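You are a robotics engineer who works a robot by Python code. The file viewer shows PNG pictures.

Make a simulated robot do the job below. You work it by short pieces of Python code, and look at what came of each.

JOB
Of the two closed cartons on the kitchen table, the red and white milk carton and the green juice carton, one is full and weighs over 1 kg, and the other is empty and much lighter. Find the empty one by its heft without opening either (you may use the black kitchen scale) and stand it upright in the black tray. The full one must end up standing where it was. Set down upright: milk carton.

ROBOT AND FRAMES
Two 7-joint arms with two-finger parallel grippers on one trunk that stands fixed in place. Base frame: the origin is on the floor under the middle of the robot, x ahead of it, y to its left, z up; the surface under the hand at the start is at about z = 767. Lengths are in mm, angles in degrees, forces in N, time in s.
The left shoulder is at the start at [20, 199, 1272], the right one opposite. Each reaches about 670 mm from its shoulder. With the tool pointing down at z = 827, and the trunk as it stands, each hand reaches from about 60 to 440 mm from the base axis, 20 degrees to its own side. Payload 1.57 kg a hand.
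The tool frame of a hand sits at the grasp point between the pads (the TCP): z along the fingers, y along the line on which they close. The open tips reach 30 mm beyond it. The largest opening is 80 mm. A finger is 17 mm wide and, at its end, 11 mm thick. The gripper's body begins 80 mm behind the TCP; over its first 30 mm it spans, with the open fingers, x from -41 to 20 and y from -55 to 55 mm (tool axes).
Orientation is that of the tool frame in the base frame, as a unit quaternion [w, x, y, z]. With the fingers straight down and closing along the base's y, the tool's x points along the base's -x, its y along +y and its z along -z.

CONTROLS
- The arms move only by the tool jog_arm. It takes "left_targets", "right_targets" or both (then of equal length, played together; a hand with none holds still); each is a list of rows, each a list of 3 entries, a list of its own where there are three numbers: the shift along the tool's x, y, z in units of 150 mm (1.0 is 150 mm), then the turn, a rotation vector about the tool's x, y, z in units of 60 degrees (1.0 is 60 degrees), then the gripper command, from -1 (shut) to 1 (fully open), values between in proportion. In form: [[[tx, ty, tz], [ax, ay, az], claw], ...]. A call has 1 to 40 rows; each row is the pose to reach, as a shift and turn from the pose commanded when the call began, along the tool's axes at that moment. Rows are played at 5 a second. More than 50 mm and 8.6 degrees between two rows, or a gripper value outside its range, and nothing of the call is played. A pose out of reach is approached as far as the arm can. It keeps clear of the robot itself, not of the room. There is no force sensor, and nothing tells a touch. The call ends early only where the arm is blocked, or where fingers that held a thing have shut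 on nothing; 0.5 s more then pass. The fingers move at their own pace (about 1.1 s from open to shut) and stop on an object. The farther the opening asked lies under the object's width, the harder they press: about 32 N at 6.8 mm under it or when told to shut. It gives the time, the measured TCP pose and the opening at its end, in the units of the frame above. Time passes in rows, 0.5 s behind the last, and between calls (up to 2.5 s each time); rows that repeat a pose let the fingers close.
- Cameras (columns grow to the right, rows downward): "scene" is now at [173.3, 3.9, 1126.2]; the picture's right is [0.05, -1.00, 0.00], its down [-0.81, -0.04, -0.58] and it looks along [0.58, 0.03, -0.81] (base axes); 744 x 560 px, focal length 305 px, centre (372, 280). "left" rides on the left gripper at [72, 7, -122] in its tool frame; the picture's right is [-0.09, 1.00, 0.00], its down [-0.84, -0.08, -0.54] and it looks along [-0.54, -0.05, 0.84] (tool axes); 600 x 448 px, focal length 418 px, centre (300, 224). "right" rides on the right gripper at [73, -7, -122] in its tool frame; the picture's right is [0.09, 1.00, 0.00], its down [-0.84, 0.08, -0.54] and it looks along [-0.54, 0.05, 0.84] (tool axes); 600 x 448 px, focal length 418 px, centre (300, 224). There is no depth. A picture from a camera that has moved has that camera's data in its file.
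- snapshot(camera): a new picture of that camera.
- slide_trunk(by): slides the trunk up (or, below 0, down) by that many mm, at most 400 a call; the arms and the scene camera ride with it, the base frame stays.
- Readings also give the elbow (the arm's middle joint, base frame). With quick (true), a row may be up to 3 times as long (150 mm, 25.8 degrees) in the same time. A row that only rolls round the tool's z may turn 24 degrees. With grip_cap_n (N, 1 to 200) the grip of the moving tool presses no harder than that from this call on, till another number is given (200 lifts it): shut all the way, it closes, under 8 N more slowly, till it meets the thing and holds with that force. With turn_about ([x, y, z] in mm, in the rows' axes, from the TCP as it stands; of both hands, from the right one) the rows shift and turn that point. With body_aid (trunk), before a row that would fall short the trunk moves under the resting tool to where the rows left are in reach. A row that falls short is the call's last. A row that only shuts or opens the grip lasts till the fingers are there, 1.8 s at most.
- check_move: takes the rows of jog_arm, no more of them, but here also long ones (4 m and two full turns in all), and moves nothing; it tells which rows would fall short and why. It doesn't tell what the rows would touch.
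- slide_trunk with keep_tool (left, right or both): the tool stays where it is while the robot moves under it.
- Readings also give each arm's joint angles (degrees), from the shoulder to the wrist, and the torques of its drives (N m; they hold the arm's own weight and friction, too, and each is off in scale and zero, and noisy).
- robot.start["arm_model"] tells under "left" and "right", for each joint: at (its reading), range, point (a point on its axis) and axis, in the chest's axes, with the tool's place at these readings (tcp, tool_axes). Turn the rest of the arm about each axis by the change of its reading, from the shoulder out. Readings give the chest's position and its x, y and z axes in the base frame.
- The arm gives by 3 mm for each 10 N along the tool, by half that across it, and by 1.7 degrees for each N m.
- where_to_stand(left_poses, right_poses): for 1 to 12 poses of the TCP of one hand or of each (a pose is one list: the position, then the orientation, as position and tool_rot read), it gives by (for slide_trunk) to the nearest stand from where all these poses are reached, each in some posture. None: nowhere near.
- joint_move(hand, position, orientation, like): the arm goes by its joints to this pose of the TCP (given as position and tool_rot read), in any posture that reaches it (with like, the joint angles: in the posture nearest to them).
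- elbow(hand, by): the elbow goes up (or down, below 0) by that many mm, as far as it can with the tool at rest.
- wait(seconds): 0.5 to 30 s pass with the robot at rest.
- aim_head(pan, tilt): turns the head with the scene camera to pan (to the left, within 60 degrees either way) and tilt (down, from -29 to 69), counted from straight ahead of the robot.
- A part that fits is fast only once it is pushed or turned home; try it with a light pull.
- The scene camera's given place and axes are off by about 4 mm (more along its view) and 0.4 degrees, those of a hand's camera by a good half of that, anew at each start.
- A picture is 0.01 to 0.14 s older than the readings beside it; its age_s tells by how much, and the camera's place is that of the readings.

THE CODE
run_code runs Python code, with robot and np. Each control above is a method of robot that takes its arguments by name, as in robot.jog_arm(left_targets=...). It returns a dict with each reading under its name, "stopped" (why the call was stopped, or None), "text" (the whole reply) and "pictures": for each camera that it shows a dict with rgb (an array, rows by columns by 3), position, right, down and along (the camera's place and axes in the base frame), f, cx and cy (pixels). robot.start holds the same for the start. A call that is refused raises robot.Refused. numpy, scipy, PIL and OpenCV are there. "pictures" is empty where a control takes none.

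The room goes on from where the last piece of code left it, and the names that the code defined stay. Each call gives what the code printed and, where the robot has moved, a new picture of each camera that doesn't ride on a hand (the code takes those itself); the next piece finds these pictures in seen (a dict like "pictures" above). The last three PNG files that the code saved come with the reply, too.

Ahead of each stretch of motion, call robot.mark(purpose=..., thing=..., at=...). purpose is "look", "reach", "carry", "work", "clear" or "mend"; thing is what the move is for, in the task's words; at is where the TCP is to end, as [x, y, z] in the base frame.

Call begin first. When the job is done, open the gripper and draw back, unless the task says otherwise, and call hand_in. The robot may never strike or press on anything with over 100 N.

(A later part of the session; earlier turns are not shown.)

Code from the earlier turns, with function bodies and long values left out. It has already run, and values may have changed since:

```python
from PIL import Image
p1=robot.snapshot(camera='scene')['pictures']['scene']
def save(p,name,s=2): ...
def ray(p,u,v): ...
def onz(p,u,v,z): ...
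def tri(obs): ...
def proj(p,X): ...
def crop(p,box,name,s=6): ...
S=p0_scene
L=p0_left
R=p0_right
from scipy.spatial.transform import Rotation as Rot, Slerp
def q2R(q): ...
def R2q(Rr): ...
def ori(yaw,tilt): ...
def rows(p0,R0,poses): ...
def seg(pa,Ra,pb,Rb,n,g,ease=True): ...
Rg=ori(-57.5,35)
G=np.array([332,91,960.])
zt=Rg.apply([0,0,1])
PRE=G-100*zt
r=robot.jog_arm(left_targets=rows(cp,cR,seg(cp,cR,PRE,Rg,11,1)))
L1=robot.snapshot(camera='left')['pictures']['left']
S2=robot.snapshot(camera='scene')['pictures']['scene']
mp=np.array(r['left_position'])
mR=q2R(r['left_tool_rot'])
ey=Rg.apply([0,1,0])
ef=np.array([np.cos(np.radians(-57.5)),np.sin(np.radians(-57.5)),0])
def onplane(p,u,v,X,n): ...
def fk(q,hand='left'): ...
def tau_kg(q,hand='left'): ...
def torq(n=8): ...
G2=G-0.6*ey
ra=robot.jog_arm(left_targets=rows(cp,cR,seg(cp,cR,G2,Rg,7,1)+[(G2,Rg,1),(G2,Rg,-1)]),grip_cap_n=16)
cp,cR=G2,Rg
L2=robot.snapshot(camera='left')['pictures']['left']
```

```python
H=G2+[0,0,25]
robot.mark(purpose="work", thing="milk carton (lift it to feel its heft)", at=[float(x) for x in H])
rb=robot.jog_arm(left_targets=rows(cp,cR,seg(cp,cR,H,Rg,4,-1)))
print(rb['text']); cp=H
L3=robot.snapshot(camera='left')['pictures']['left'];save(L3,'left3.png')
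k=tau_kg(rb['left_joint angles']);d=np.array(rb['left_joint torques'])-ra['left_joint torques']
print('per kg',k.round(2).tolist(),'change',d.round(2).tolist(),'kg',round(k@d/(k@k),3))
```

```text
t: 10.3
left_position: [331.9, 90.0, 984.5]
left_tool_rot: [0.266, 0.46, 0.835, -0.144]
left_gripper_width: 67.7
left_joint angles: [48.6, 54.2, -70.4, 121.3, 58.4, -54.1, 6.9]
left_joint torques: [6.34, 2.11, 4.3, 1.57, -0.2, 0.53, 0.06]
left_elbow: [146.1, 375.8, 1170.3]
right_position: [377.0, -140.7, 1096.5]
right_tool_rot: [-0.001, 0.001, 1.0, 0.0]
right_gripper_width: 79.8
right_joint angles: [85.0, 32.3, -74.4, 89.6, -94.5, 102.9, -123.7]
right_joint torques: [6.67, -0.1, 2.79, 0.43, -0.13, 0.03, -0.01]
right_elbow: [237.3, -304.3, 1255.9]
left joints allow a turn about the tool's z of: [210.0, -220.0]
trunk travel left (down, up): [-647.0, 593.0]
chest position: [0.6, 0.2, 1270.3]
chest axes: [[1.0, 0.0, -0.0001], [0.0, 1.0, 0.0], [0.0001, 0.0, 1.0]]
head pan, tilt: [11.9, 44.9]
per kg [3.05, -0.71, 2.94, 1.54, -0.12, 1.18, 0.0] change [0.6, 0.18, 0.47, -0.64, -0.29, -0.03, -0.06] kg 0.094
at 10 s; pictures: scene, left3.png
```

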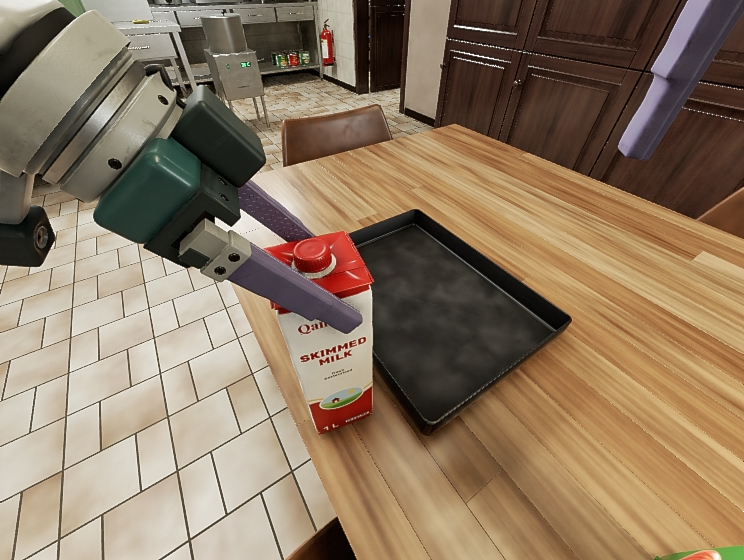

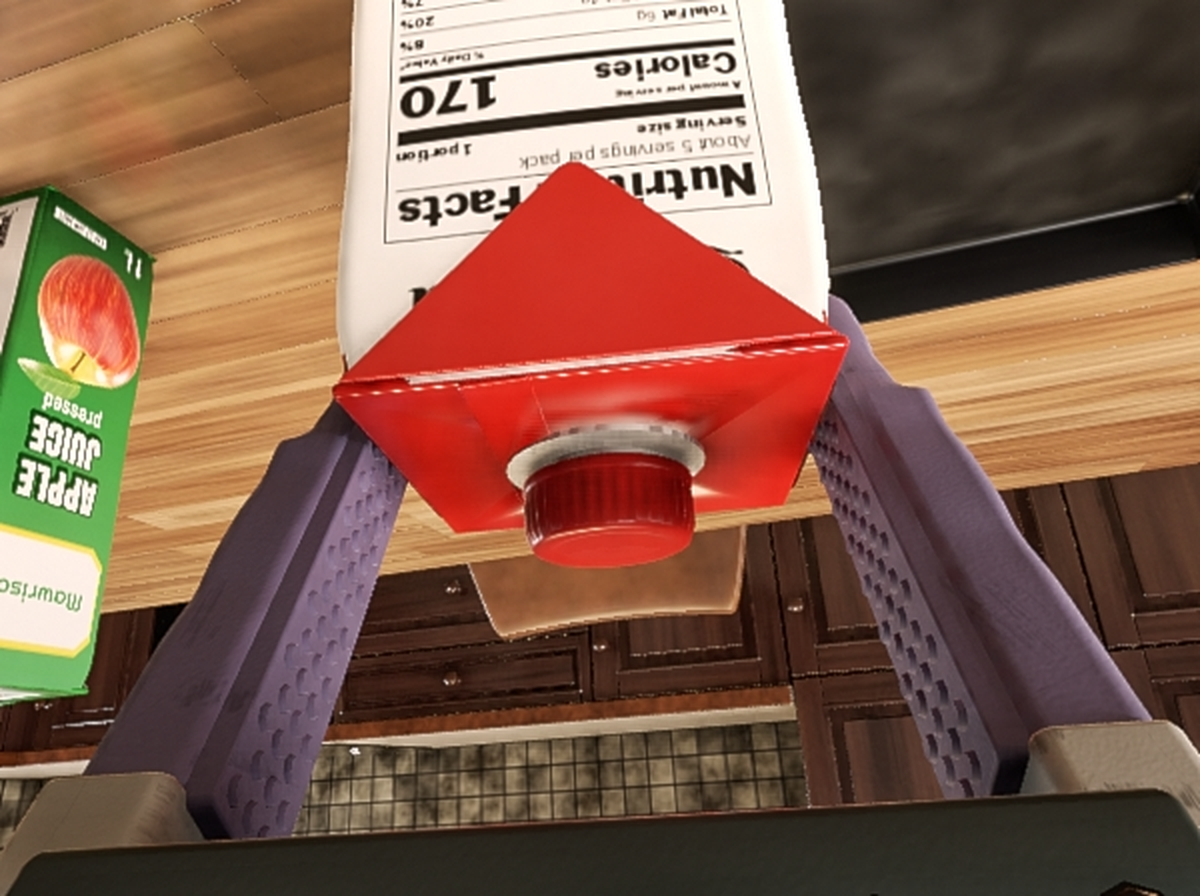

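```python
S4=robot.snapshot(camera='scene')['pictures']['scene']
a=Image.fromarray(S2['rgb']).crop((250,220,400,450)).resize((600,920),Image.BICUBIC)
b=Image.fromarray(S4['rgb']).crop((250,220,400,450)).resize((600,920),Image.BICUBIC)
im=Image.new('RGB',(1200,920));im.paste(a,(0,0));im.paste(b,(600,0));im.save('cmp.png')
for nm,p,pts in [('L1',L1,[(445,265),(749,232),(502,394),(729,374)]),('L2',L2,[(313,577),(884,535),(455,659),(803,635)]),('L3',L3,[(333,390),(848,340),(456,532),(783,505)])]:
    print(nm,[onz(p,u/2,v/2,991) for u,v in pts])
print('juice top')
print(tri([(p1,798/2,440/2),(L1,62/2,559/2)]),tri([(p1,759/2,319/2),(L1,160/2,583/2),(L2,78/2,752/2),(L3,88/2,692/2)]))
for z in (985,991,997): print(z,[onz(p1,u/2,v/2,z) for u,v in [(798,440),(991,414),(923,302),(759,319)]])
print('bottom',tri([(p1,772/2,703/2),(L1,135/2,169/2),(S,1127/2,942/2),(L3,50/2,186/2)]),tri([(p1,872/2,687/2),(L1,47/2,194/2),(S,1258/2,1064/2)]),tri([(L1,216/2,232/2),(S,1180/2,850/2),(L3,156/2,259/2)]))
crop(p1,(360,135,510,365),'j1.png',5);crop(L1,(0,75,130,320),'j2.png',5)
```

```text
L1 [array([287. ,  98.6, 991. ]), array([342.5, 136.6, 991. ]), array([323.4,  42.6, 991. ]), array([379.4,  79.6, 991. ])]
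L2 [array([285. ,  92.9, 991. ]), array([347.1, 131.2, 991. ]), array([326.6,  26.7, 991. ]), array([390.1,  65.8, 991. ])]
L3 [array([286.4,  96. , 991. ]), array([344.3, 135. , 991. ]), array([324.4,  36.9, 991. ]), array([382.4,  75.8, 991. ])]
juice top
(array([ 204.9, -179.7,  994.2]), [np.float64(0.9), np.float64(0.9)]) (array([ 248.6, -224.3,  993.2]), [np.float64(1.9), np.float64(4.0), np.float64(0.7), np.float64(2.2)])
985 [array([ 210.4, -188.9,  985. ]), array([ 163.7, -236.6,  985. ]), array([ 210.8, -283.2,  985. ]), array([ 257.9, -236.4,  985. ])]
991 [array([ 207.4, -183.4,  991. ]), array([ 162.8, -229. ,  991. ]), array([ 207.9, -273.6,  991. ]), array([ 252.9, -228.9,  991. ])]
997 [array([ 204.5, -177.8,  997. ]), array([ 161.8, -221.4,  997. ]), array([ 204.9, -264.1,  997. ]), array([ 248. , -221.3,  997. ])]
bottom (array([ 204.9, -181.8,  775.9]), [np.float64(2.9), np.float64(1.8), np.float64(0.9), np.float64(1.8)]) (array([ 161.7, -226.6,  774.2]), [np.float64(1.7), np.float64(1.7), np.float64(0.5)]) (array([ 248.2, -221.4,  776.7]), [np.float64(0.8), np.float64(0.8), np.float64(0.2)])
at 10 s; pictures: cmp.png, j1.png, j2.png
```

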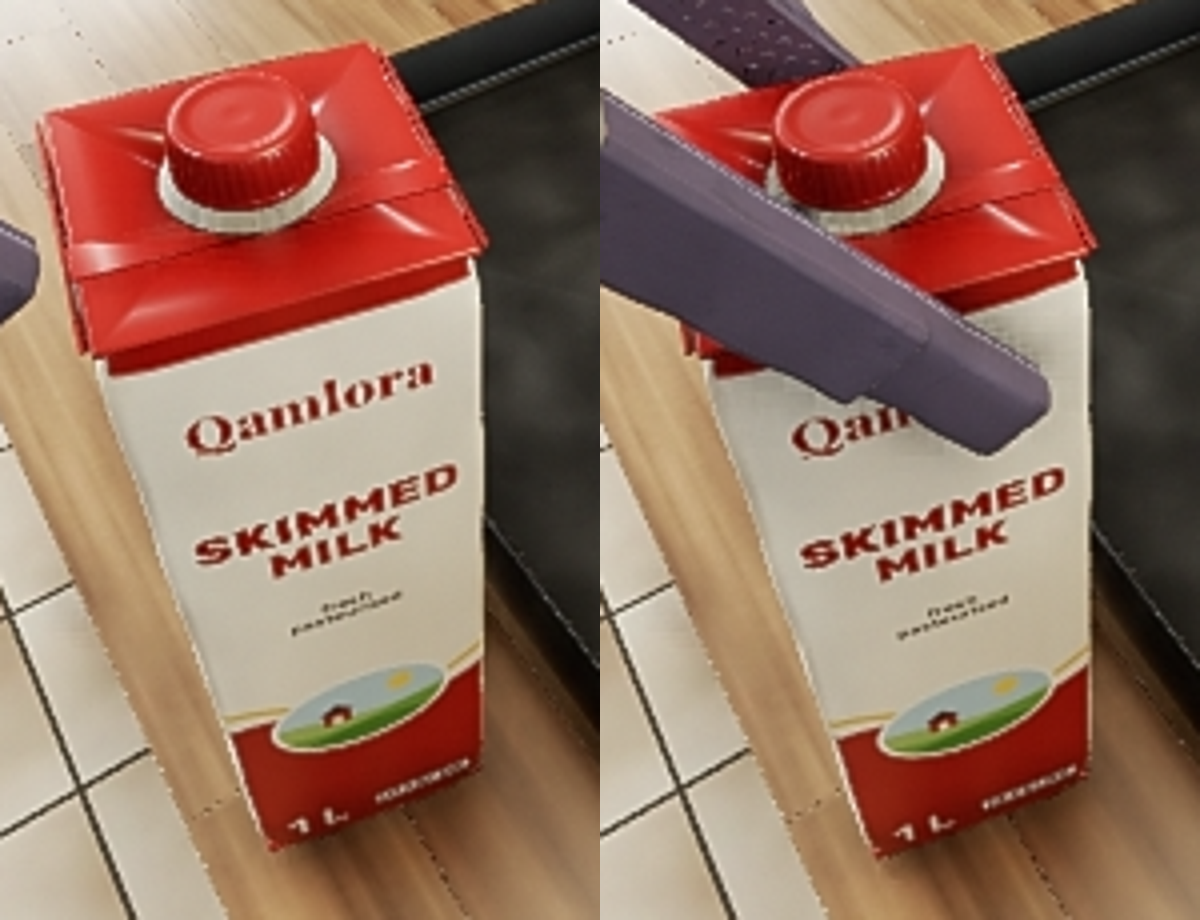

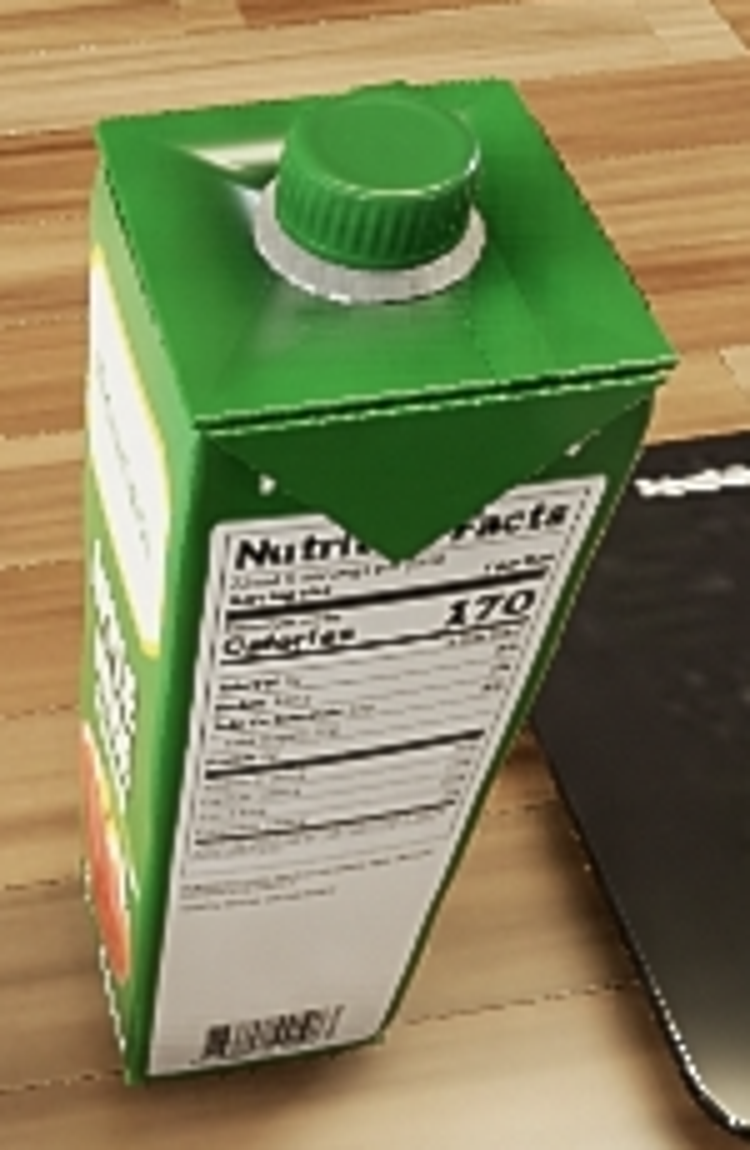

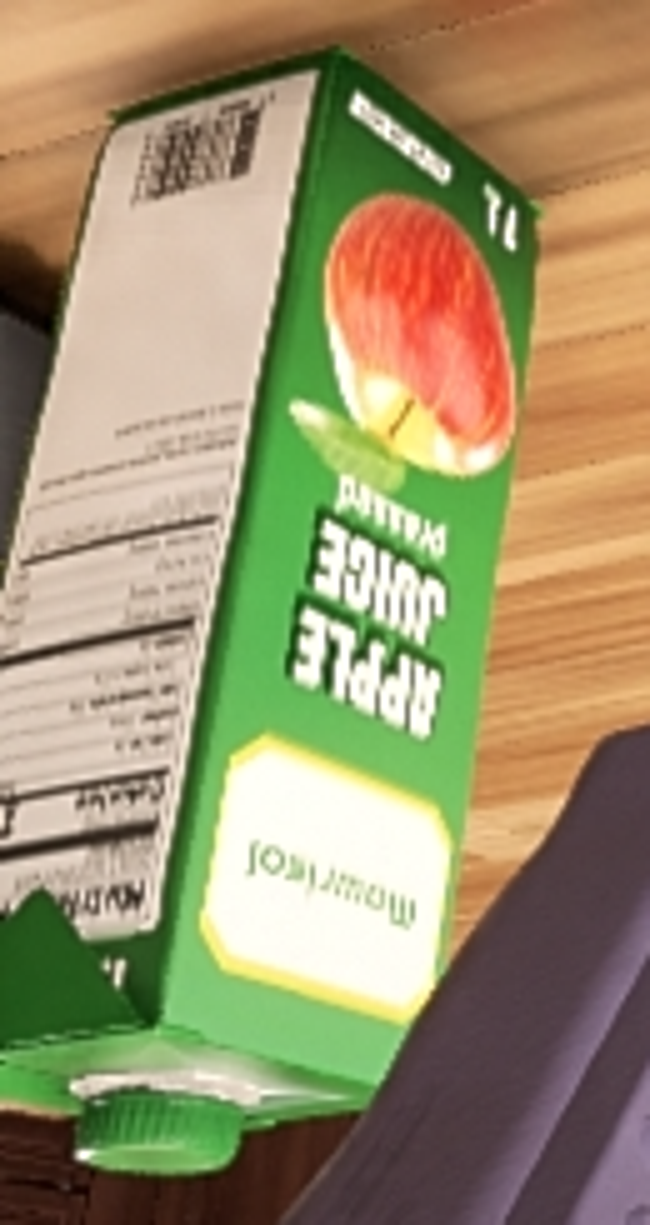

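```python
rp=np.array(rb['right_position']);rR=q2R(rb['right_tool_rot'])
J=np.array([205.5,-223.5,960.]);PJ=np.array([495,-20,963.])
for t in (15,20,25,30,35):
    Rj=ori(45.3,t);z=Rj.apply([0,0,1])
    c=robot.check_move(right_targets=rows(rp,rR,[(J-115*z,Rj,1),(J,Rj,1),(J+[0,0,70],Rj,1),(PJ+[0,0,67],Rj,1),(PJ,Rj,1),(PJ-130*z,Rj,1)]))
    print(t,c['text'])
print(robot.check_move(left_targets=rows(cp,cR,[(cp-110*zt,Rg,1)]))['text'])
```

```text
15 right hand would fall short: row 1, 2, 3, 4, 5, 6 (row 1: joint 4 at its end (1 is at the shoulder); short by 62.0 mm and 13.0 degrees; another posture of the arm reaches the last pose; with body_aid the robot looks for a place from which the rows are in reach)
20 right hand would fall short: row 1, 2, 3, 4, 5, 6 (row 1: joint 4 at its end (1 is at the shoulder); short by 77.0 mm and 16.0 degrees; another posture of the arm reaches the last pose; with body_aid the robot looks for a place from which the rows are in reach)
25 right hand would fall short: row 1, 2, 3, 4, 5, 6 (row 1: joint 4 at its end (1 is at the shoulder); short by 94.0 mm and 20.0 degrees; another posture of the arm reaches the last pose; with body_aid the robot looks for a place from which the rows are in reach)
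30 right hand would fall short: row 1, 2, 3, 4, 5 (row 1: joint 4 at its end (1 is at the shoulder); short by 107.0 mm and 23.0 degrees; another posture of the arm reaches the last pose; with body_aid the robot looks for a place from which the rows are in reach)
35 right hand would fall short: row 1, 2, 3, 4, 5 (row 1: joint 4 at its end (1 is at the shoulder); short by 122.0 mm and 26.0 degrees; another posture of the arm reaches the last pose; with body_aid the robot looks for a place from which the rows are in reach)
every row is in reach
at 10 s; pictures: scene
```

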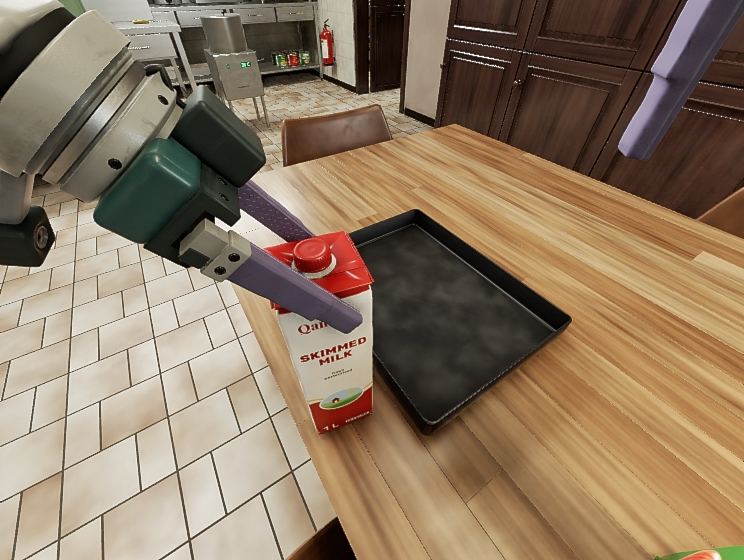

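```python
PJ=np.array([455,-25,963.])
for t in (0,5,10,15,20):
    Rj=ori(45.3,t);z=Rj.apply([0,0,1])
    ps=[(J+[0,0,95],Rj,1),(J,Rj,1),(J+[0,0,70],Rj,1),(PJ+[0,0,67],Rj,1),(PJ,Rj,1),(PJ-120*z,Rj,1)]
    c=robot.check_move(right_targets=rows(rp,rR,ps))
    print(t,c['text'],robot.where_to_stand(right_poses=[list(map(float,list(x)+R2q(y))) for x,y,_ in ps])['text'])
for t in (20,30):
    Rj=ori(45.3,t);z=Rj.apply([0,0,1])
    ps=[(J-100*z,Rj,1),(J,Rj,1),(J+[0,0,70],Rj,1),(PJ+[0,0,67],Rj,1),(PJ,Rj,1),(PJ-120*z,Rj,1)]
    print(t,robot.where_to_stand(right_poses=[list(map(float,list(x)+R2q(y))) for x,y,_ in ps])['text'])
for q4 in (2,30,60,90,120,135,144):
    q=list(rb['right_joint angles']);q[3]=q4;x,ax,pt=fk(q,'right');print(q4,np.linalg.norm(pt[5]-pt[1]))
```

```text
0 right hand would fall short: row 1, 4, 5, 6 (row 1: joint 4 at its end (1 is at the shoulder); short by 5.0 mm and 1.0 degrees; no clear posture reaches the last pose from here; it does with the tool turned by [11.0, -11.0, 0.0] degrees about the base axes; with body_aid the robot looks for a place from which the rows are in reach) by: None
5 right hand would fall short: row 1, 2, 3, 4, 5, 6 (row 1: joint 4 at its end (1 is at the shoulder); short by 18.0 mm and 4.0 degrees; another posture of the arm reaches the last pose; with body_aid the robot looks for a place from which the rows are in reach) by: None
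10 right hand would fall short: row 1, 2, 3, 4, 5, 6 (row 1: joint 4 at its end (1 is at the shoulder); short by 30.0 mm and 7.0 degrees; another posture of the arm reaches the last pose; with body_aid the robot looks for a place from which the rows are in reach) by: None
15 right hand would fall short: row 1, 2, 3, 5 (row 1: joint 4 at its end (1 is at the shoulder); short by 41.0 mm and 10.0 degrees; another posture of the arm reaches the last pose; with body_aid the robot looks for a place from which the rows are in reach) by: None
20 right hand would fall short: row 1, 2, 3, 4 (row 1: joint 4 at its end (1 is at the shoulder); short by 51.0 mm and 12.0 degrees; another posture of the arm reaches the last pose; with body_aid the robot looks for a place from which the rows are in reach) by: None
20 by: None
30 by: 100.0
2 460.8619702748565
30 457.9271018028538
60 424.6834333553881
90 362.5659859743957
120 275.8512225632173
135 225.09967271628275
144 192.79057676521285
at 10 s; pictures: scene
```

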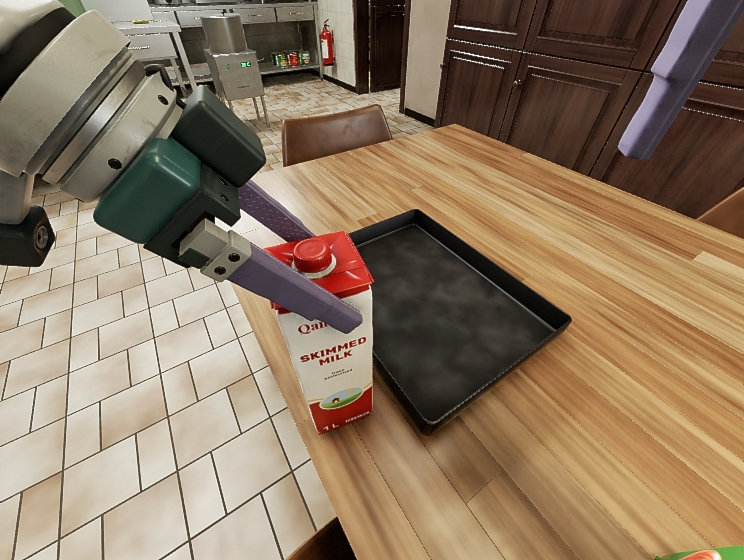

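```python
from scipy.optimize import least_squares
def fkR(q,hand):
    m=robot.start['arm_model'][hand];Rr=Rot.identity();t=np.zeros(3);pts=[]
    for i in range(7):
        a=Rr.apply(m['axis'][i]);p=Rr.apply(m['point'][i])+t;pts.append(p)
        D=Rot.from_rotvec(a*np.radians(q[i]-m['at'][i]));Rr=D*Rr;t=D.apply(t-p)+p
    return Rr.apply(m['tcp'])+t,Rr*Rot.from_matrix(np.array(m['tool_axes']).T),pts
def ik(p,Rt,q0,ch,hand='right'):
    rg=np.array(robot.start['arm_model'][hand]['range'])
    def f(q):
        x,Rr,_=fkR(q,hand);return np.r_[x+ch-p,3*(Rt.inv()*Rr).as_rotvec(degrees=True),0.02*(q-q0)]
    s=least_squares(f,np.clip(q0,rg[:,0]+.1,rg[:,1]-.1),bounds=(rg[:,0],rg[:,1]));return s.x,np.linalg.norm(s.fun[:6])
for t in (30,35):
    Rj=ori(45.3,t);z=Rj.apply([0,0,1]);ch=np.array([0.6,0,1370.3])
    ps=[(J-100*z,Rj,1),(J,Rj,1),(J+[0,0,70],Rj,1),(PJ+[0,0,67],Rj,1),(PJ,Rj,1),(PJ-130*z,Rj,1)]
    print(t,robot.where_to_stand(right_poses=[list(map(float,list(x)+R2q(y))) for x,y,_ in ps])['text'])
    q=np.array(rb['right_joint angles']);a,A=rp+[0,0,100],rR
    for b,B,_ in ps:
        for p,Rt,_ in seg(a,A,b,B,4,1): q,e=ik(p,Rt,q,ch)
        print(q,round(e,1),fkR(q,'right')[2][3]+ch);a,A=b,B
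```

```text
30 by: 100.0
[  49.1  105.7 -107.7  139.3 -141.    17.7 -169.7] 0.0 [ -15.6 -435.9 1391.1]
[   8.7   77.8  -70.8  121.  -163.2   22.8 -148.5] 0.0 [  40.3 -427.6 1297.9]
[  12.6   91.3  -67.8  137.2 -153.6   27.  -150. ] 0.0 [  34.3 -438.6 1354.1]
[  61.5   19.3  -81.7   70.5 -119.    50.  -172. ] 0.0 [ 228.4 -253.4 1261.8]
[  71.3    8.4 -121.8   53.2  -90.6   21.6 -172. ] 1.8 [ 243.4 -211.9 1280.3]
[  93.9   32.4 -122.7   99.1 -110.9   32.4 -145.2] 0.0 [ 234.8 -308.6 1370.8]
35 by: 100.0
[  50.2  106.9 -114.   134.9 -147.2    6.6 -168.1] 0.0 [ -22.1 -434.7 1392.1]
[ -19.7   74.5  -41.5  118.4 -158.1   16.6 -160.6] 0.0 [  11.8 -424.7 1287.6]
[ -66.    77.2   13.5  135.2 -141.8   25.5 -172. ] 1.2 [ -12.  -433.5 1327.9]
[  56.5   22.   -76.9   74.6 -124.4   46.7 -172. ] 0.0 [ 216.7 -264.9 1247.5]
[  63.    14.2 -105.2   56.2 -107.4   23.3 -172. ] 0.0 [ 229.6 -233.2 1256.1]
[  74.6   42.5 -100.6  103.6 -123.7   40.6 -150.7] 0.0 [ 206.1 -341.6 1314.2]
at 10 s; pictures: scene
```

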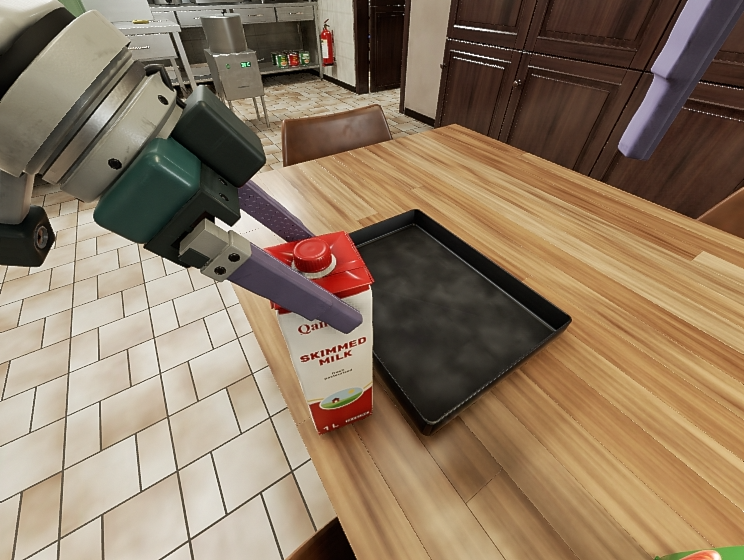

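```python
robot.mark(purpose="clear", thing="milk carton", at=[float(x) for x in cp+[0,0,100]])
r=robot.jog_arm(left_targets=[[[0,0,0],[0,0,0],1]])
print(r['left_gripper_width'],r['left_position'],r['left_joint torques'])
if r['left_gripper_width']>78:
    r=robot.slide_trunk(by=100)
    print(r['text'])
    rp=np.array(r['right_position']);rR=q2R(r['right_tool_rot'])
    Fl=Rot.from_euler('z',180,degrees=True)
    for t in (25,30):
      for flip in (0,1):
        for yp in (45.3,20):
            Rj=ori(45.3,t);Rq=ori(yp,t)
            if flip: Rj=Rj*Fl;Rq=Rq*Fl
            z=Rj.apply([0,0,1])
            ps=[(J-105*z,Rj,1),(J,Rj,1),(J+[0,0,70],Rj,1),(PJ+[0,0,67],Rq,1),(PJ,Rq,1),(PJ-130*Rq.apply([0,0,1]),Rq,1)]
            print(t,flip,yp,robot.check_move(right_targets=rows(rp,rR,ps))['text'])
```

```text
80.2 [331.9, 90.0, 984.5] [6.48, 1.82, 3.92, 1.21, -0.07, 0.5, 0.03]
t: 13.1
left_position: [331.6, 89.4, 1084.4]
left_tool_rot: [0.265, 0.46, 0.835, -0.145]
left_gripper_width: 80.2
left_joint angles: [48.2, 53.9, -70.2, 121.0, 58.1, -54.1, 6.7]
left_joint torques: [6.92, 2.08, 4.46, 1.99, 0.04, 0.43, 0.07]
left_elbow: [147.1, 378.0, 1274.2]
right_position: [377.8, -141.1, 1196.2]
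right_tool_rot: [-0.001, 0.0, 1.0, 0.0]
right_gripper_width: 79.8
right_joint angles: [84.6, 32.3, -74.3, 89.7, -94.7, 102.8, -123.7]
right_joint torques: [7.07, 0.44, 3.09, 0.56, -0.03, 0.14, 0.02]
right_elbow: [234.6, -304.5, 1356.8]
trunk travel left (down, up): [-747.0, 493.0]
chest position: [-0.4, -0.2, 1372.0]
chest axes: [[1.0, 0.0, 0.0], [0.0, 1.0, 0.0], [0.0, 0.0, 1.0]]
head pan, tilt: [11.9, 44.9]
25 0 45.3 right hand would fall short: row 1, 5 (row 1: joint 4 at its end (1 is at the shoulder); short by 84.0 mm and 16.0 degrees; another posture of the arm reaches the last pose; with body_aid the robot looks for a place from which the rows are in reach)
25 0 20 right hand would fall short: row 1 (row 1: joint 4 at its end (1 is at the shoulder); short by 84.0 mm and 16.0 degrees; another posture of the arm reaches the last pose; with body_aid the robot looks for a place from which the rows are in reach)
25 1 45.3 every row is in reach
25 1 20 every row is in reach
30 0 45.3 right hand would fall short: row 1, 2, 3, 5 (row 1: joint 4 at its end (1 is at the shoulder); short by 101.0 mm and 19.0 degrees; another posture of the arm reaches the last pose; with body_aid the robot looks for a place from which the rows are in reach)
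30 0 20 right hand would fall short: row 1, 2, 3 (row 1: joint 4 at its end (1 is at the shoulder); short by 101.0 mm and 19.0 degrees; another posture of the arm reaches the last pose; with body_aid the robot looks for a place from which the rows are in reach)
30 1 45.3 right hand would fall short: row 2 (row 2: joint 3, 5 at its end (1 is at the shoulder); short by 49.0 mm and 0.0 degrees; another posture of the arm reaches the last pose; with body_aid the robot looks for a place from which the rows are in reach)
30 1 20 right hand would fall short: row 2 (row 2: joint 3, 5 at its end (1 is at the shoulder); short by 49.0 mm and 0.0 degrees; another posture of the arm reaches the last pose; with body_aid the robot looks for a place from which the rows are in reach)
at 13 s; pictures: scene
```

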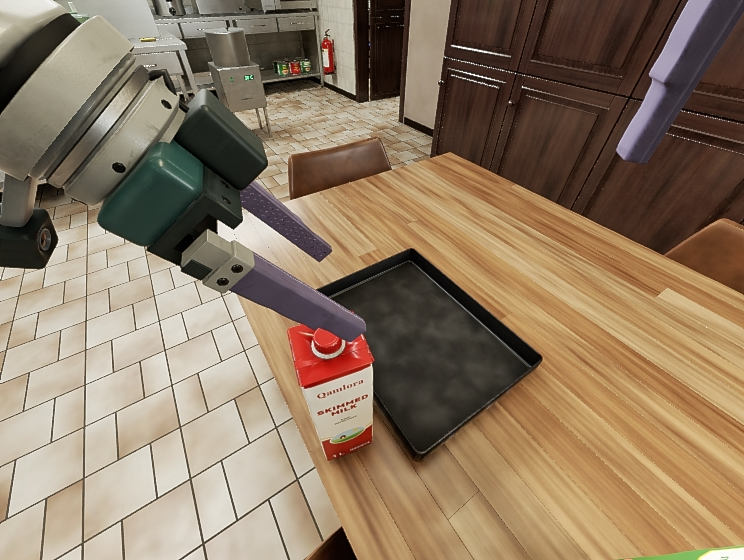

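```python
def bez(P,Ra,Rb,n,g):
    sl=Slerp([0,1],Rot.concatenate([Ra,Rb]));out=[]
    for i in range(1,n+1):
        s=i/n;s=0.5*s+0.5*(3*s*s-2*s**3);Q=[np.array(x,float) for x in P]
        while len(Q)>1: Q=[a*(1-s)+b*s for a,b in zip(Q,Q[1:])]
        out.append((Q[0],sl(s),g))
    return out
for t in (20,25):
    Rj=ori(45.3,t)*Fl;zj=Rj.apply([0,0,1]);PREJ=J-105*zj;Rq=ori(30,t)*Fl
    path=bez([rp,[270,-270,1130],PREJ],rR,Rj,21,1)
    rest=[(J,Rj,1),(J+[0,0,70],Rj,1),(PJ+[0,0,67],Rq,1),(PJ,Rq,1),(PJ-130*Rq.apply([0,0,1]),Rq,1)]
    print(t,robot.check_move(right_targets=rows(rp,rR,path+rest))['text'])
    q=np.array(r['right_joint angles']);ch=np.array(r['chest position'])
    for i,(p,Rt,_) in enumerate(path+rest):
        q,e=ik(p,Rt,q,ch)
        if i%4==0 or i>20: print(i,q,round(e,1))
```

```text
20 right hand would fall short: row 21 (row 21: joint 4 at its end (1 is at the shoulder); short by 7.0 mm and 4.0 degrees; another posture of the arm reaches the last pose; with body_aid the robot looks for a place from which the rows are in reach)
0 [  83.7   34.6  -73.8   91.7  -94.2  102.4 -120.4] 0.0
4 [ 77.4  49.1 -71.5 105.2 -92.2  97.3 -99.8] 0.0
8 [ 68.3  67.8 -70.5 119.5 -91.5  85.1 -75.1] 0.0
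12 [ 58.9  85.8 -74.7 131.7 -95.9  66.1 -48.6] 0.0
16 [  51.5   96.7  -84.1  140.4 -110.8   48.4  -17.5] 0.0
20 [  48.8   99.4  -94.6  144.  -130.1   39.9   11.6] 2.5
21 [  36.4   74.7  -94.7  123.4 -151.5   37.    28.7] 0.0
22 [  42.9   85.5  -89.8  138.7 -138.9   45.2   22.5] 0.0
23 [  64.1    9.7  -80.8   60.8 -122.4   62.9   23.3] 0.0
24 [  57.6    0.9  -81.7   39.5 -122.    50.5   13.5] 0.0
25 [  67.    23.2  -78.6   88.9 -122.4   74.7   34.7] 0.0
25 every row is in reach
0 [  83.7   34.7  -73.8   91.6  -94.1  102.3 -120.6] 0.0
4 [  77.    49.7  -71.1  105.   -91.4   96.6 -100.8] 0.0
8 [ 67.2  69.7 -70.  119.2 -89.7  82.5 -77.9] 0.0
12 [ 57.3  89.4 -75.5 131.1 -92.9  60.1 -54.1] 0.0
16 [  50.5  101.1  -87.7  139.1 -108.3   38.8  -24.7] 0.0
20 [  52.1  104.1 -103.8  142.9 -134.8   29.6    9.3] 0.0
21 [  36.5   76.6  -98.3  122.3 -160.6   28.9   35.3] 0.0
22 [  42.5   88.5  -93.3  138.  -144.8   36.2   24.5] 0.0
23 [  63.3   14.1  -83.4   68.3 -126.1   58.    29.1] 0.0
24 [  56.5    6.6  -85.1   49.7 -126.5   46.    21.8] 0.0
25 [  65.5   28.7  -81.4   97.7 -127.5   69.7   40.4] 0.0
at 13 s; pictures: scene
```

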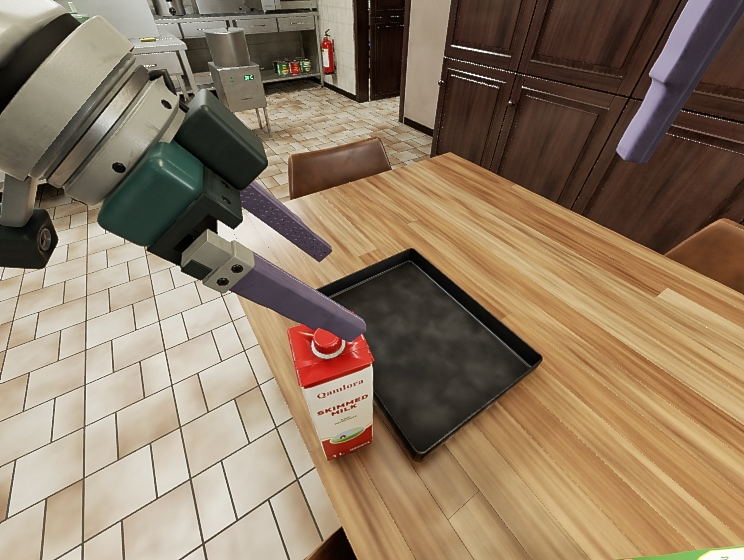

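```python
PREJ=J-101*zj
path=bez([rp,[270,-270,1130],PREJ],rR,Rj,21,1)
c=robot.check_move(right_targets=rows(rp,rR,path+rest));print(c['text'])
if 'every row' in c['text']:
    robot.mark(purpose="reach", thing="juice carton", at=[float(x) for x in J])
    robot.aim_head(pan=-40,tilt=55)
    r=robot.jog_arm(right_targets=rows(rp,rR,path));print(r['text']);rp,rR=PREJ,Rj
    R1=robot.snapshot(camera='right')['pictures']['right'];save(R1,'right1.png')
    S5=robot.snapshot(camera='scene')['pictures']['scene'];save(S5,'scene5.png')
```

```text
every row is in reach
t: 19.3
left_position: [331.0, 90.2, 1085.7]
left_tool_rot: [0.266, 0.46, 0.835, -0.144]
left_gripper_width: 80.2
left_joint angles: [48.3, 53.9, -70.1, 121.1, 58.2, -54.2, 6.7]
left_joint torques: [6.27, 1.65, 4.15, 1.27, -0.1, 0.55, 0.01]
left_elbow: [147.1, 378.0, 1274.2]
right_position: [175.3, -251.9, 1052.1]
right_tool_rot: [-0.084, 0.9, 0.376, 0.202]
right_gripper_width: 79.8
right_joint angles: [44.2, 102.7, -98.1, 142.6, -139.6, 28.1, 14.5]
right_joint torques: [0.7, 4.78, 1.26, 1.76, -0.19, -0.33, 0.0]
right_elbow: [-0.9, -437.2, 1389.0]
right joints allow a turn about the tool's z of: [180.0, -200.0]
trunk travel left (down, up): [-747.0, 493.0]
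chest position: [-0.4, -0.2, 1372.0]
chest axes: [[1.0, 0.0, -0.0001], [0.0, 1.0, 0.0], [0.0001, 0.0, 1.0]]
head pan, tilt: [-40.0, 55.1]
at 19 s; pictures: scene, right1.png, scene5.png
```

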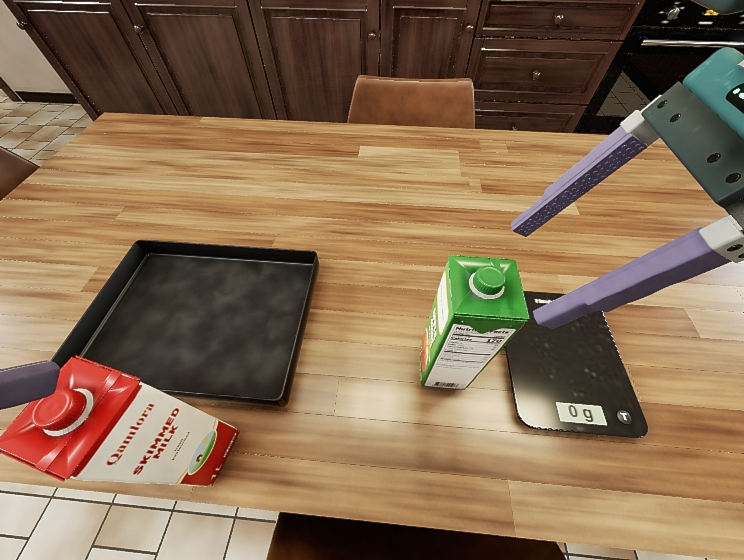

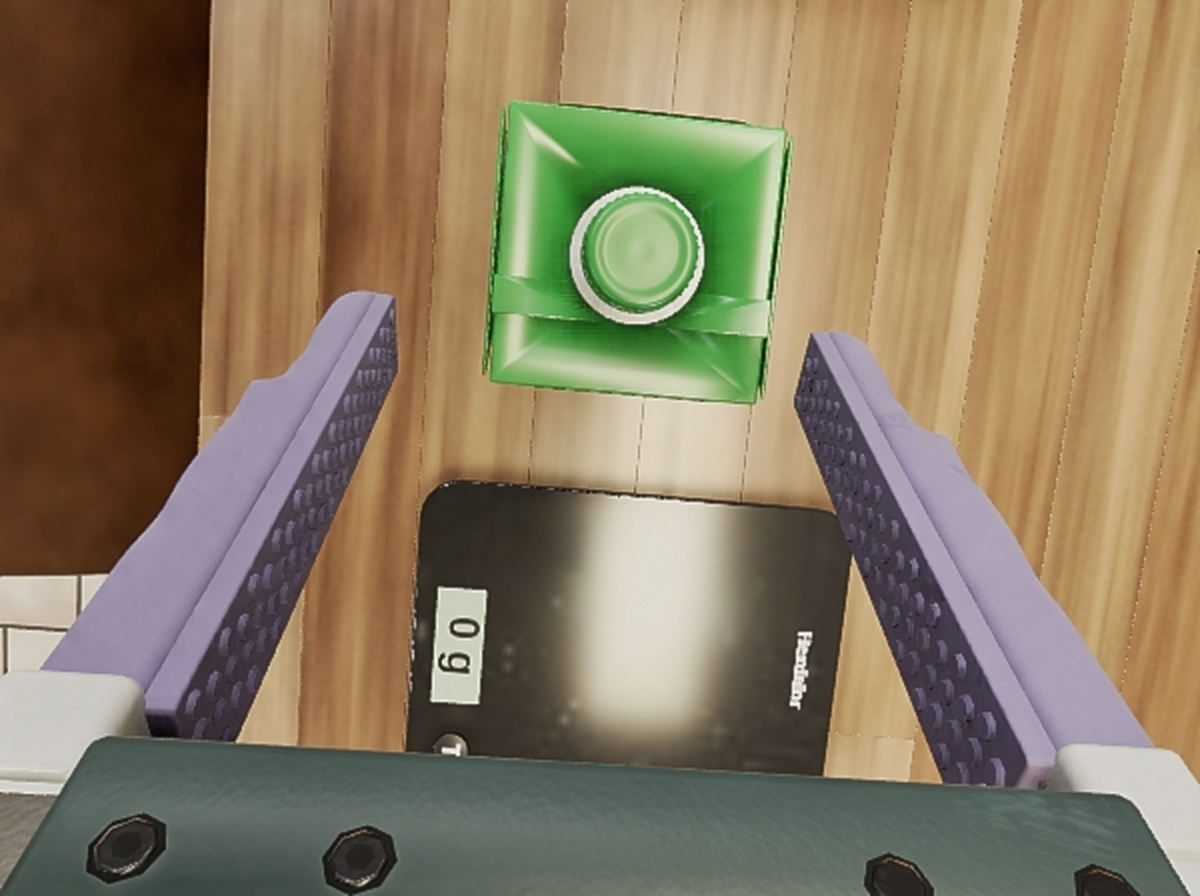

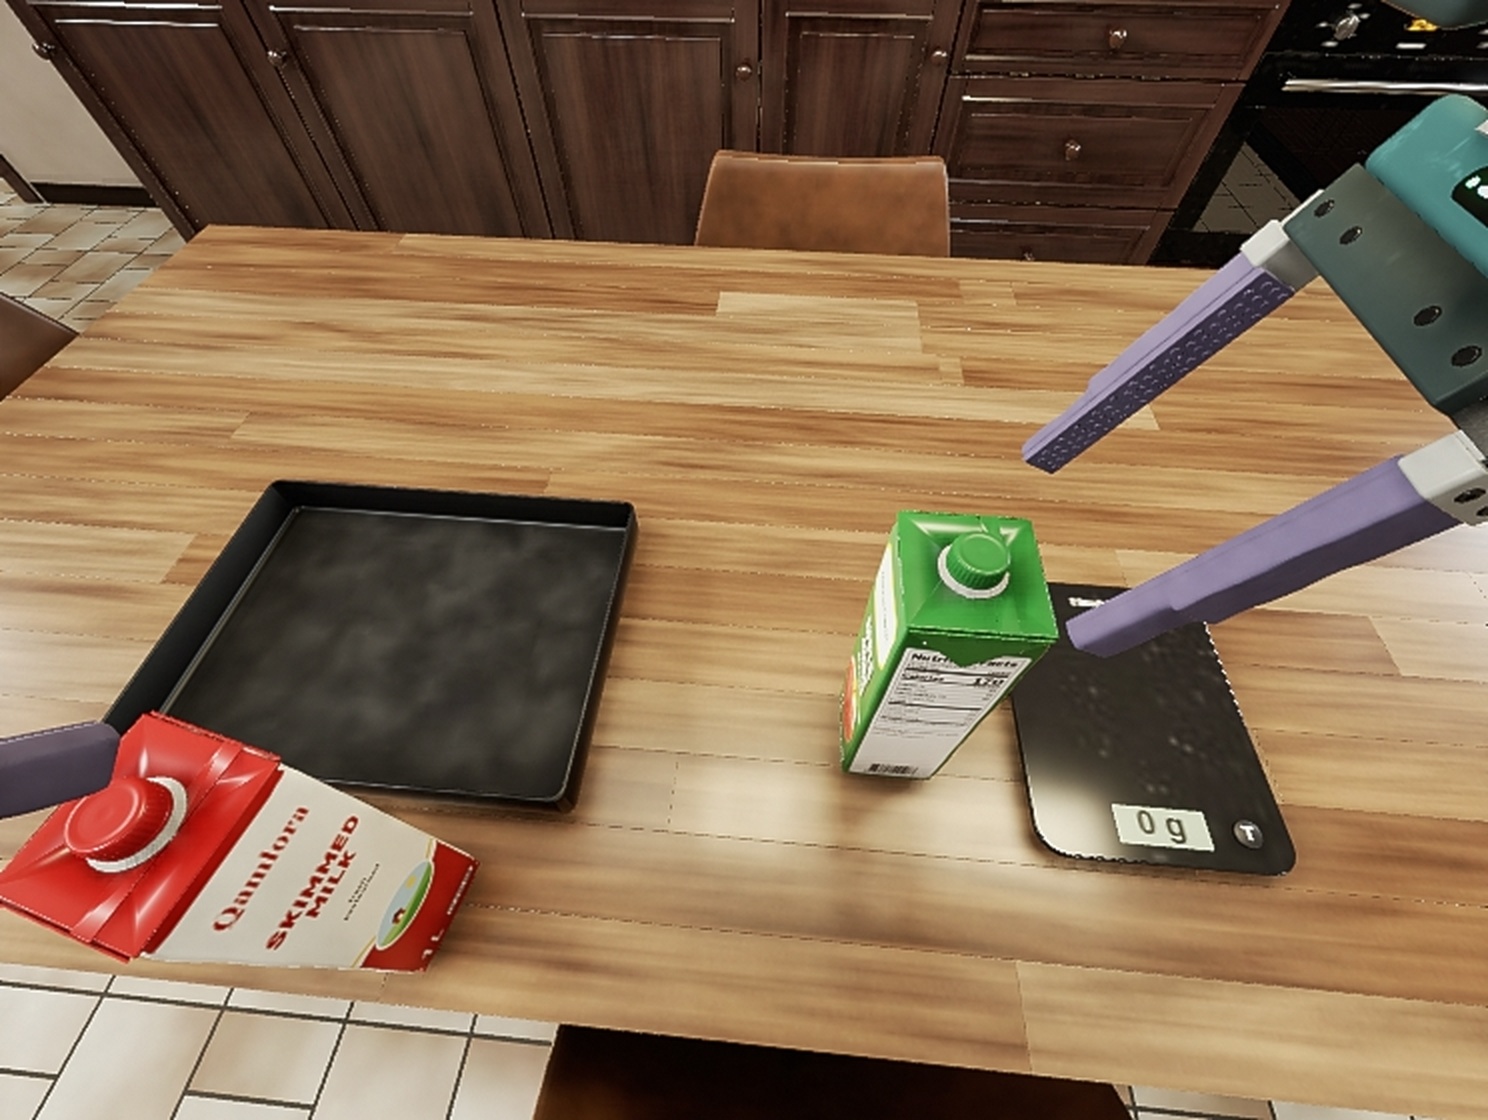

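```python
mp=np.array(r['right_position']);mR=q2R(r['right_tool_rot']);eyj=Rj.apply([0,1,0])
C=[]
for a,b,c_ in [((511,100),(903,625),(798,440)),((785,128),(898,512),(759,319)),((755,405),(1031,518),(923,302)),((491,381),(1059,638),(991,414))]:
    X,e=tri([(R1,a[0]/2,a[1]/2),(S5,b[0]/2,b[1]/2),(p1,c_[0]/2,c_[1]/2)]);Y=onz(R1,a[0]/2,a[1]/2,995);C.append(Y);print(X,e,Y,mR.inv().apply(Y-mp))
C=np.array(C);print(C.mean(0),(C.mean(0)-J)@eyj,np.degrees(np.arctan2(*(C[0]-C[3]+C[1]-C[2])[[1,0]])))
for u,v in [(502,110),(483,372),(793,137),(763,398)]: print('flap',mR.inv().apply(onz(R1,u/2,v/2,993)-mp))
for u,v in [(394,296),(397,370),(812,334),(795,402)]:
    X=onplane(R1,u/2,v/2,mp+mR.apply([0,0,30]),mR.apply([0,0,1]));print('tip',mR.inv().apply(X-mp))
print('pose err',Rj.inv().apply(mp-PREJ),(Rj.inv()*mR).as_rotvec(degrees=True))
print(robot.check_move(right_targets=rows(rp,rR,seg(rp,rR,J,Rj,7,1)+rest[1:]))['text'])
print('tray floor',tri([(S,737/2,321/2),(L,502/2,641/2),(R,800/2,614/2),(S5,297/2,507/2),(S2,829/2,448/2)]),tri([(S,1018/2,502/2),(L,93/2,415/2),(R,489/2,295/2),(S5,624/2,529/2),(L1,1099/2,183/2)]))
print('tray rim',[onz(S5,u/2,v/2,806) for u,v in [(273,481),(633,503),(563,800)]])
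print('table seam',tri([(p1,1012/2,858/2),(S5,1016/2,962/2)]),tri([(S,872/2,821/2),(p1,573/2,830/2),(L,113/2,77/2),(S5,671/2,825/2)]),tri([(S,558/2,733/2),(L,547/2,23/2)]))
```

```text
[ 208.6 -186.4  986.7] [np.float64(2.8), np.float64(2.3), np.float64(0.9)] [ 204.8 -189.3  995. ] [ 34.7 -23.1  79.5]
[ 254.5 -232.8  987.2] [np.float64(2.2), np.float64(1.1), np.float64(1.2)] [ 249.6 -233.6  995. ] [34.6 39.9 79.5]
[ 208.5 -280.5  986.9] [np.float64(3.0), np.float64(1.6), np.float64(1.4)] [ 204.6 -279.3  995. ] [-23.4  40.   52.1]
[ 161.6 -233.6  987.1] [np.float64(2.6), np.float64(1.1), np.float64(1.8)] [ 159.9 -234.4  995. ] [-22.9 -23.2  52.3]
[ 204.7 -234.2  995. ] 6.952319852280038 45.30164841696219
flap [ 32.1 -25.1  80.5]
flap [-22.1 -25.4  54.9]
flap [32.5 42.5 80.8]
flap [-22.7  42.3  54.7]
tip [  6.3 -40.2  30. ]
tip [ -9.9 -40.3  30. ]
tip [ 6.  42.3 30. ]
tip [-9.6 42.3 30. ]
pose err [ 1.4 -1.5  0. ] [-0.   0.3 -0.1]
every row is in reach
tray floor (array([720.2,  38.8, 772.2]), [np.float64(1.3), np.float64(2.1), np.float64(1.8), np.float64(1.6), np.float64(1.7)]) (array([447. , -92.9, 884.9]), [np.float64(62.0), np.float64(26.4), np.float64(88.2), np.float64(68.2), np.float64(231.4)])
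tray rim [array([726.8,  40.1, 806. ]), array([ 491.3, -199. ,  806. ]), array([308.8, -20.1, 806. ])]
table seam (array([  62.3, -176.9,  796. ]), [np.float64(1.0), np.float64(1.0)]) (array([257.7, -65.3, 809.1]), [np.float64(14.2), np.float64(12.7), np.float64(32.7), np.float64(7.6)]) (array([292.2, 125.2, 767.4]), [np.float64(5.3), np.float64(5.3)])
at 19 s; pictures: scene
```

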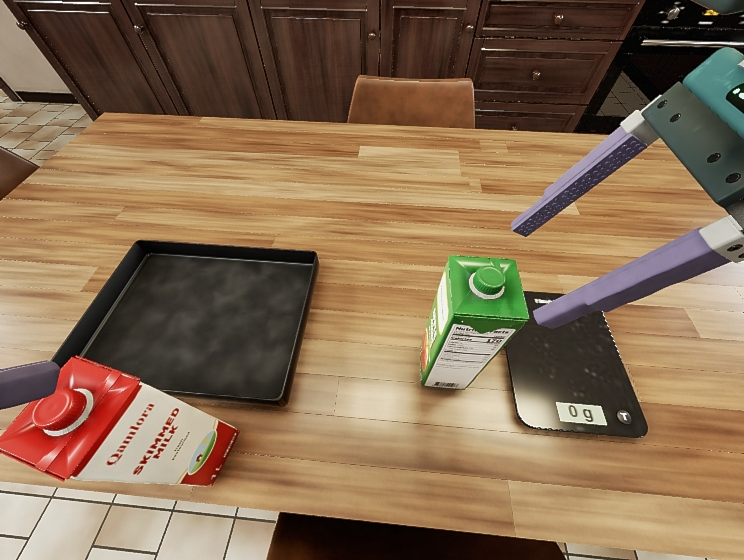

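```python
Cc=np.mean([onz(R1,u/2,v/2,987.5) for u,v in [(511,100),(785,128),(755,405),(491,381)]],0)
J2=Cc-1.0*eyj;J2[2]=952;print(J2)
M=J2-85*zj
path=[((rp+M)/2,Rj,1),(M,Rj,1)]+[(J2-d*zj,Rj,1) for d in (74,61,46,30,15,5,0,0)]+[(J2,Rj,-1)]
c=robot.check_move(right_targets=rows(rp,rR,path));print(c['text'])
if 'every row' in c['text']:
    robot.mark(purpose="reach", thing="juice carton", at=[float(x) for x in J2])
    rc=robot.jog_arm(right_targets=rows(rp,rR,path),grip_cap_n=16);print(rc['text']);rp=J2
    R2=robot.snapshot(camera='right')['pictures']['right'];save(R2,'right2.png')
    S6=robot.snapshot(camera='scene')['pictures']['scene']
```

```text
[ 205.  -233.3  952. ]
every row is in reach
t: 22.5
left_position: [331.1, 90.1, 1085.7]
left_tool_rot: [0.266, 0.46, 0.835, -0.144]
left_gripper_width: 80.2
left_joint angles: [48.2, 54.0, -70.1, 121.1, 58.2, -54.2, 6.7]
left_joint torques: [6.46, 1.57, 4.27, 1.47, -0.11, 0.52, 0.01]
left_elbow: [147.1, 378.0, 1274.2]
right_position: [204.6, -232.0, 952.5]
right_tool_rot: [-0.082, 0.902, 0.374, 0.202]
right_gripper_width: 67.6
right_joint angles: [38.5, 76.4, -102.0, 119.5, -163.5, 25.9, 38.0]
right_joint torques: [1.09, 3.68, 1.08, 2.02, -0.08, -0.57, -0.03]
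right_elbow: [63.4, -427.0, 1305.4]
right joints allow a turn about the tool's z of: [240.0, -210.0]
trunk travel left (down, up): [-747.0, 493.0]
chest position: [-0.3, -0.3, 1372.0]
chest axes: [[1.0, 0.0, 0.0002], [0.0, 1.0, -0.0001], [-0.0002, 0.0001, 1.0]]
head pan, tilt: [-40.0, 55.1]
at 23 s; pictures: scene, right2.png
```

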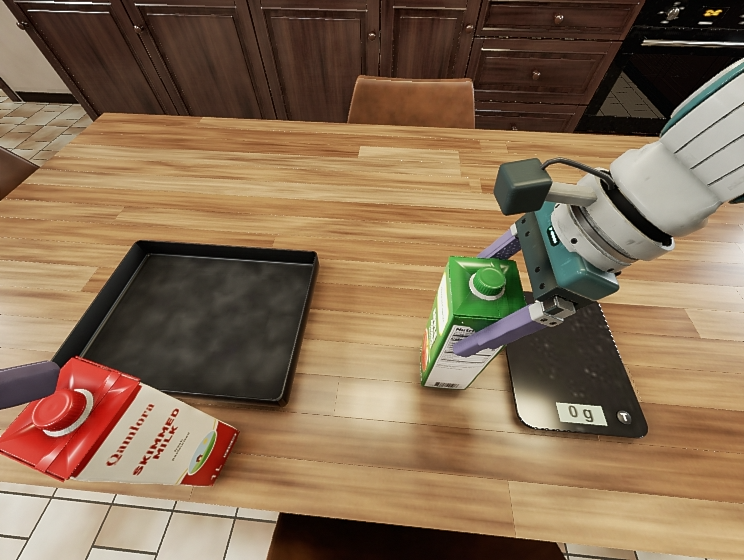

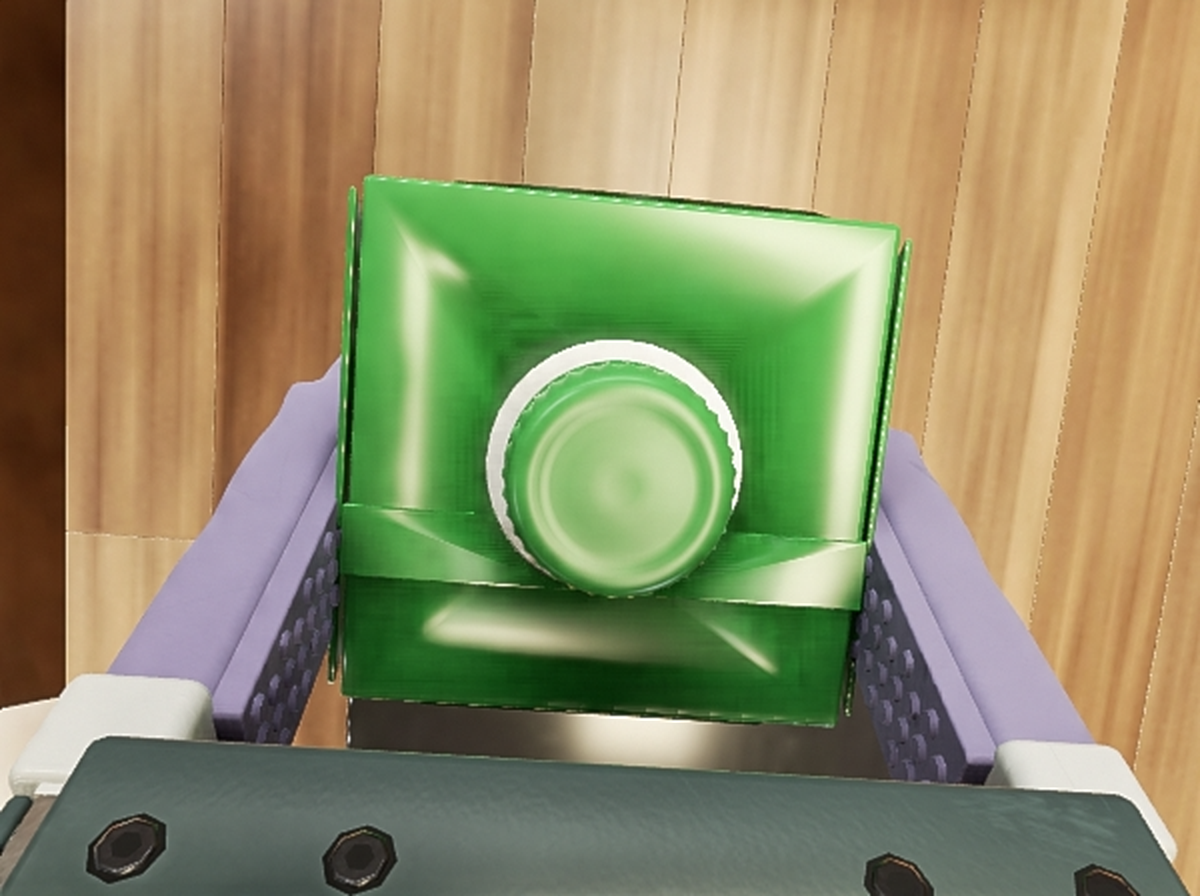

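```python
H=J2+[0,0,25]
path=seg(rp,rR,H,Rj,4,-1)
print(robot.check_move(right_targets=rows(rp,rR,path))['text'])
robot.mark(purpose="work", thing="juice carton (lift it to feel its heft)", at=[float(x) for x in H])
rd=robot.jog_arm(right_targets=rows(rp,rR,path));print(rd['text']);rp=H
R3=robot.snapshot(camera='right')['pictures']['right'];save(R3,'right3.png')
S7=robot.snapshot(camera='scene')['pictures']['scene']
k=tau_kg(rd['right_joint angles'],'right');d=np.array(rd['right_joint torques'])-rc['right_joint torques']
print('per kg',k.round(2).tolist(),'change',d.round(2).tolist(),'kg',round(k@d/(k@k),3))
im=Image.new('RGB',(1440,800))
for i,p in enumerate((S6,S7)): im.paste(Image.fromarray(p['rgb']).crop((400,220,580,420)).resize((720,800),Image.BICUBIC),(720*i,0))
im.save('cmp.png')
```

```text
every row is in reach
t: 23.7
left_position: [330.7, 90.7, 1085.7]
left_tool_rot: [0.266, 0.46, 0.835, -0.144]
left_gripper_width: 80.2
left_joint angles: [48.3, 54.0, -70.1, 121.1, 58.2, -54.2, 6.7]
left_joint torques: [6.33, 1.53, 3.89, 1.51, -0.11, 0.49, 0.04]
left_elbow: [147.1, 378.0, 1274.2]
right_position: [203.8, -232.8, 976.5]
right_tool_rot: [-0.082, 0.902, 0.374, 0.201]
right_gripper_width: 67.6
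right_joint angles: [41.5, 81.1, -101.9, 125.8, -157.7, 28.3, 33.2]
right_joint torques: [2.63, 3.81, 2.98, 2.73, -0.5, -1.35, 0.04]
right_elbow: [59.6, -430.3, 1322.0]
right joints allow a turn about the tool's z of: [150.0, -210.0]
trunk travel left (down, up): [-747.0, 493.0]
chest position: [-0.6, 0.0, 1371.9]
chest axes: [[1.0, 0.0, -0.0004], [0.0, 1.0, 0.0005], [0.0004, -0.0005, 1.0]]
head pan, tilt: [-40.0, 55.1]
per kg [1.8, 0.25, 1.75, 1.65, -0.23, -0.73, 0.0] change [1.54, 0.13, 1.9, 0.71, -0.42, -0.78, 0.07] kg 0.825
at 24 s; pictures: scene, right3.png, cmp.png
```

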